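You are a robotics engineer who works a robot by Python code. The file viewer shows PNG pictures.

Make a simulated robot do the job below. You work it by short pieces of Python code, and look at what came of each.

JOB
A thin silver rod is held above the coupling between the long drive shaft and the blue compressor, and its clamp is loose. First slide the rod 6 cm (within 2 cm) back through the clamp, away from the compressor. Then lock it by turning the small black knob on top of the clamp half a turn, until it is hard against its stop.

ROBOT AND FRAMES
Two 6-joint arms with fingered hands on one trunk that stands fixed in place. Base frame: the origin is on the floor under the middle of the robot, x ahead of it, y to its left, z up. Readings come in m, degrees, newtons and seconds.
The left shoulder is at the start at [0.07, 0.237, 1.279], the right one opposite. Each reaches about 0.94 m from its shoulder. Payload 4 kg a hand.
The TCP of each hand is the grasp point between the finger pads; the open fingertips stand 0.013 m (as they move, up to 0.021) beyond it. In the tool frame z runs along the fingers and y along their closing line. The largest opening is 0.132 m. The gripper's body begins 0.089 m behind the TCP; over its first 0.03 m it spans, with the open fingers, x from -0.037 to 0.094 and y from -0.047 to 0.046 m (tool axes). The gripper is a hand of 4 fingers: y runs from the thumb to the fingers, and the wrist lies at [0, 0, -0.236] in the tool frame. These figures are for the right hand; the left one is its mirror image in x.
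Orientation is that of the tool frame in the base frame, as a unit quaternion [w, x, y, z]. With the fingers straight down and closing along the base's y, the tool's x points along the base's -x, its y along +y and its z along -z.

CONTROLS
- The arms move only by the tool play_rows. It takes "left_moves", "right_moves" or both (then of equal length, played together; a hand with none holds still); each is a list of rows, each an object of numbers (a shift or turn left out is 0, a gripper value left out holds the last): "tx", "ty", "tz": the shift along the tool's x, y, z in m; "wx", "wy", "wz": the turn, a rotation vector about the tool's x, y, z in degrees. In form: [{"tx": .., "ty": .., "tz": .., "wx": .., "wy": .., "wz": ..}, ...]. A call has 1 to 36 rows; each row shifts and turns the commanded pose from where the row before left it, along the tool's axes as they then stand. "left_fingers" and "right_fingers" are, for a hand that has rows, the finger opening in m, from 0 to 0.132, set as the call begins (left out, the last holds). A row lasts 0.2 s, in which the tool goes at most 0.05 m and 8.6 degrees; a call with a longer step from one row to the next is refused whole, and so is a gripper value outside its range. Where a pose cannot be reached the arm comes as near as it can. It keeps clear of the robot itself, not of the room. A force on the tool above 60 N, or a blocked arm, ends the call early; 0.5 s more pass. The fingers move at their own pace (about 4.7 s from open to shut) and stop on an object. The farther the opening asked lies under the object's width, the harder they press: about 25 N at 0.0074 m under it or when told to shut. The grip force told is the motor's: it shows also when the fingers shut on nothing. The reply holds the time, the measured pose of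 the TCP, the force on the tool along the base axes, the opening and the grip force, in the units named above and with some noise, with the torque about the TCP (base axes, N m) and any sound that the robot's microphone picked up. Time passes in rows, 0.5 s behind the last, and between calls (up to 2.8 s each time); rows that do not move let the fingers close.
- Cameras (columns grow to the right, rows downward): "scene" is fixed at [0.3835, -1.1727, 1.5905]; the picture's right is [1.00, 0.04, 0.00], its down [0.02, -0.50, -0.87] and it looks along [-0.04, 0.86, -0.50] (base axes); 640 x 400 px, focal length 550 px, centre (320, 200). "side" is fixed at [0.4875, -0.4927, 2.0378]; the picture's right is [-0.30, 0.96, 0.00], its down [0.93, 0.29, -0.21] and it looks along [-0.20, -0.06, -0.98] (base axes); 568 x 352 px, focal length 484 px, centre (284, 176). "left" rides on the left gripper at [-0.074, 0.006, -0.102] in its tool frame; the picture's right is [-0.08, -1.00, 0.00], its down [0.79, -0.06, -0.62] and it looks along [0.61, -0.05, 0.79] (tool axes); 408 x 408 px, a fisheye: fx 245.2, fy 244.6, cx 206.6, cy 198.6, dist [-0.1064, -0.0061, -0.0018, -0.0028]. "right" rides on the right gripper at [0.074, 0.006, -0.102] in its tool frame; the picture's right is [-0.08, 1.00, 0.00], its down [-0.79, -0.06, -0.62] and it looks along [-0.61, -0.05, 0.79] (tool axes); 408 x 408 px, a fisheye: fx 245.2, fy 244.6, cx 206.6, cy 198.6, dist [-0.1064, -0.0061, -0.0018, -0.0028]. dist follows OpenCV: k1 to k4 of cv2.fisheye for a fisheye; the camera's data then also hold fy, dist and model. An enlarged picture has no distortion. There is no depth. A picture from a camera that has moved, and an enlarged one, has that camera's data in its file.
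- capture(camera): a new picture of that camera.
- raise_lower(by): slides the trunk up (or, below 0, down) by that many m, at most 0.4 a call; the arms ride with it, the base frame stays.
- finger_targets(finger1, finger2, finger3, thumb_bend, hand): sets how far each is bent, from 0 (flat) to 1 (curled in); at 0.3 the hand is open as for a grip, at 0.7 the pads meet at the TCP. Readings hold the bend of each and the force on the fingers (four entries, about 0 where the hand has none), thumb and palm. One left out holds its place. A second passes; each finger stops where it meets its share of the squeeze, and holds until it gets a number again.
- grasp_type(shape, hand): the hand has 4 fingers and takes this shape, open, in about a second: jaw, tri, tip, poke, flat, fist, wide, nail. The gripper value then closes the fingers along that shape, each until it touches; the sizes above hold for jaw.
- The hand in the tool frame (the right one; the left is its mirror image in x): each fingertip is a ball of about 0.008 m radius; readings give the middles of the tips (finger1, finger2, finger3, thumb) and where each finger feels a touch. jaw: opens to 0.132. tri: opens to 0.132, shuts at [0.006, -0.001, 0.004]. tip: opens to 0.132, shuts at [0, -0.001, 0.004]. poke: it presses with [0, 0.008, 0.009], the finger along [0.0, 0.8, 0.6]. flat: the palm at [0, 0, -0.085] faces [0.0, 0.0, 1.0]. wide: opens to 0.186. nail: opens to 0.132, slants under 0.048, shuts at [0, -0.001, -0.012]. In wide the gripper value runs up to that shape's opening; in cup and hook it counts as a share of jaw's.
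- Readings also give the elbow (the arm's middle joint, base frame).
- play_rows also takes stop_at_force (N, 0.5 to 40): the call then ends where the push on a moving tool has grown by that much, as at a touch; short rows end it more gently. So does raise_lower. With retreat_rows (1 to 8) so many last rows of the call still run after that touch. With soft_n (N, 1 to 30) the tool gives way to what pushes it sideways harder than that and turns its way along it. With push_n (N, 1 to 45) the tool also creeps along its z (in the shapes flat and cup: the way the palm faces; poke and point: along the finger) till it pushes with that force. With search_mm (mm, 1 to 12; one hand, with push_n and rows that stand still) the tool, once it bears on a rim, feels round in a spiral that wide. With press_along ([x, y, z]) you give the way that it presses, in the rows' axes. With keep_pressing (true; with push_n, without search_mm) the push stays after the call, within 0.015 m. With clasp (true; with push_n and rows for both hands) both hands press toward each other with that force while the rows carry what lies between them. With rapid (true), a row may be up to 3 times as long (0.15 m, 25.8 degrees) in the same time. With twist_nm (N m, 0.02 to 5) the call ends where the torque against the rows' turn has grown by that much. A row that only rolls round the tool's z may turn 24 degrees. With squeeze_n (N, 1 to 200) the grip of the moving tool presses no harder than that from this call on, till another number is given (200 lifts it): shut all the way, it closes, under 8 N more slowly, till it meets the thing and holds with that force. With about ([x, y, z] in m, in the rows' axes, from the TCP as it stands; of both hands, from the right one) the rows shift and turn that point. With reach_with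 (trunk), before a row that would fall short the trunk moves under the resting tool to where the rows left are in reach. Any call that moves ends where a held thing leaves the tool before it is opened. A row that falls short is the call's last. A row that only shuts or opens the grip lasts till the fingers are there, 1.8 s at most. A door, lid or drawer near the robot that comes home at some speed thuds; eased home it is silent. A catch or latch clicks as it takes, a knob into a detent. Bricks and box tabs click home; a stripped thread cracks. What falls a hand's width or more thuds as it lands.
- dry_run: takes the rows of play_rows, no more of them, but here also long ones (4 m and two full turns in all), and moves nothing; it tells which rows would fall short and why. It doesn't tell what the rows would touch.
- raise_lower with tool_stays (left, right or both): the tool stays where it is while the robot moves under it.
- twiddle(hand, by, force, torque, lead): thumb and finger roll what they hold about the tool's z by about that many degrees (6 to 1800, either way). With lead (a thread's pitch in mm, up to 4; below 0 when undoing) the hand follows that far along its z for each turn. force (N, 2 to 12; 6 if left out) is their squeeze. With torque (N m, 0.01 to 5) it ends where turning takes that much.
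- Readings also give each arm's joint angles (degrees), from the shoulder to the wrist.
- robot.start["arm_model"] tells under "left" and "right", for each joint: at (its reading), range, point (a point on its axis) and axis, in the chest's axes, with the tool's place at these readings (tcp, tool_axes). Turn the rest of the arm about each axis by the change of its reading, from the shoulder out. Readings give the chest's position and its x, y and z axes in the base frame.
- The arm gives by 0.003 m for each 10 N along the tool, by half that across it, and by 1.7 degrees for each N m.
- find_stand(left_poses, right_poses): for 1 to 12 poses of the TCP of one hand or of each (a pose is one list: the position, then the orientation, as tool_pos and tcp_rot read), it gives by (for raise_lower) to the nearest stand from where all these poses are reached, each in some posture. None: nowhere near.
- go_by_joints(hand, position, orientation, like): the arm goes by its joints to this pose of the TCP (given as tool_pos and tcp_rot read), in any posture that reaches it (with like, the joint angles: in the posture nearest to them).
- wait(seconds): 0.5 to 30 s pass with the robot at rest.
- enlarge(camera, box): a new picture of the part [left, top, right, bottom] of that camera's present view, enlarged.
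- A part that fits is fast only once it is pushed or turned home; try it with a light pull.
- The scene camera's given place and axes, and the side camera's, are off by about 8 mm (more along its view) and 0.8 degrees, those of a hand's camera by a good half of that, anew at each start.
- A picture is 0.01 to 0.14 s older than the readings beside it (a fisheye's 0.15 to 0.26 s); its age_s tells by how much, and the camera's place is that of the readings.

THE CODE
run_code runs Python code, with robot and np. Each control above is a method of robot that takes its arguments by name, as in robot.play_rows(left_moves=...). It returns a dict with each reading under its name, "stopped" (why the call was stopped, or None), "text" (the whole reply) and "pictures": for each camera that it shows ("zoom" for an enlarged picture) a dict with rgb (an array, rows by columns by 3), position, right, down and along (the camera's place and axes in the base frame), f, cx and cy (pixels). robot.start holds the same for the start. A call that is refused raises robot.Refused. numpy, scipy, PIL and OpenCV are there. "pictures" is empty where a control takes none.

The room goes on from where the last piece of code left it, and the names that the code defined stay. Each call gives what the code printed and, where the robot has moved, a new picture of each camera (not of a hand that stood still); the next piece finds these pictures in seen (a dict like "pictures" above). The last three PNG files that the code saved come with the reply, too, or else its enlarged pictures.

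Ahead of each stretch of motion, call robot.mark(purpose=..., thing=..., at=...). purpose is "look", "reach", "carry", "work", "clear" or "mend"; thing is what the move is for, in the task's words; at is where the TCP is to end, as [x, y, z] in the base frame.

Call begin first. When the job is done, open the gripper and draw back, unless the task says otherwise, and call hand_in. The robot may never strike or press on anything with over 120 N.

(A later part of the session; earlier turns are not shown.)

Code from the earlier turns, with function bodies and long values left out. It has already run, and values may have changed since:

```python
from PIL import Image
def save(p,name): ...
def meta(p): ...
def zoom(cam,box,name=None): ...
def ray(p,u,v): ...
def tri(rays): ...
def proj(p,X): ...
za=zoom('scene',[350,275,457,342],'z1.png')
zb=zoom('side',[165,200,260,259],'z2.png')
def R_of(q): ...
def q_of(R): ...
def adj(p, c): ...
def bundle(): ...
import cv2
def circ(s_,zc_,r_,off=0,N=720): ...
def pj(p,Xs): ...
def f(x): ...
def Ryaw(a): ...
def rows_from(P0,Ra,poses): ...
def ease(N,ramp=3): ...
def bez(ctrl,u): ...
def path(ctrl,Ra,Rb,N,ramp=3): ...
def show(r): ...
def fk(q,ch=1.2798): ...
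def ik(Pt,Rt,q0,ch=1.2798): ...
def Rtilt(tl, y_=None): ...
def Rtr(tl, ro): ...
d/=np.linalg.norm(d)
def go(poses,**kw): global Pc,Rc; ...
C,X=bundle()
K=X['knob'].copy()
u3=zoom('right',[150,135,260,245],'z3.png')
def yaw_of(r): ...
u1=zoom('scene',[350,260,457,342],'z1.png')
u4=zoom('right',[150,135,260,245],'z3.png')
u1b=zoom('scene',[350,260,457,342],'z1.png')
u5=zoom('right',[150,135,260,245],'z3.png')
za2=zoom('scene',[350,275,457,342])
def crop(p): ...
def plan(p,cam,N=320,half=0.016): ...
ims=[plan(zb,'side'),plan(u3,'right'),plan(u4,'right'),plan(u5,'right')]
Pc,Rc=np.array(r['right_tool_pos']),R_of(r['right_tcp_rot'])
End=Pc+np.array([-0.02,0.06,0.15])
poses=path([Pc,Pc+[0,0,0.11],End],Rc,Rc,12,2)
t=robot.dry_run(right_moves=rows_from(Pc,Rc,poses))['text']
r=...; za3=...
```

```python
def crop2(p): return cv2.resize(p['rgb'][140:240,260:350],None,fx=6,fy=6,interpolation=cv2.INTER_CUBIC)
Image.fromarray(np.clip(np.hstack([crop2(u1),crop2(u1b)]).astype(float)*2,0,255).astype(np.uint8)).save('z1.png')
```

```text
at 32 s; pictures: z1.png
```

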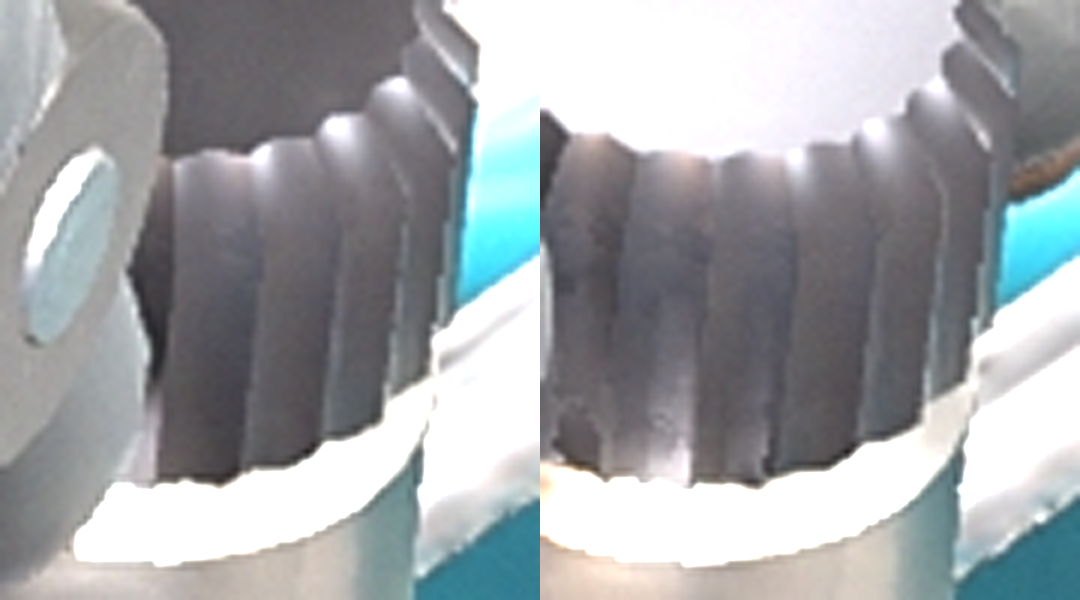

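```python
def unwrap(p,cam):
    a=adj(p,C[cam]);th=np.radians(np.linspace(-100,-30,700));zz=K[2]-np.linspace(0.0,0.019,120)
    T,Z=np.meshgrid(th,zz)
    uv=pj(a,np.stack([K[0]+0.0135*np.cos(T.ravel()),K[1]+0.0135*np.sin(T.ravel()),Z.ravel()],1)).astype(np.float32)
    return cv2.remap(p['rgb'],uv[:,0].reshape(T.shape),uv[:,1].reshape(T.shape),cv2.INTER_CUBIC)
from scipy.signal import find_peaks
from scipy.ndimage import gaussian_filter1d
ims=[]
for nm,p in(('start',za),('165',u1),('187',u1b),('released',za3)):
    im=unwrap(p,'scene');ims.append(im)
    g=gaussian_filter1d(im[50:85].astype(float).mean((0,2)),8,order=1)
    pk,_=find_peaks(g,height=0.15,distance=100);print(nm,np.round(-100+pk*0.1,1))
Image.fromarray(np.clip(np.vstack(ims)*2.,0,255).astype(np.uint8)).save('z1.png')
```

```text
start [-94.4 -74.3 -58.6 -42.6]
165 [-94.  -73.5 -57.8 -42.2]
187 [-97.2 -74.1 -58.6 -42.9]
released [-94.3 -74.3 -58.5 -42.6]
at 32 s; pictures: z1.png
```

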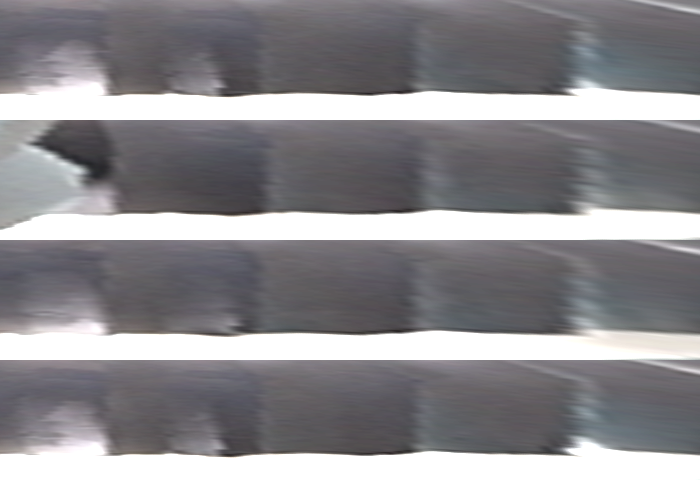

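Request:
hand_in()

```text
Handed in.
```

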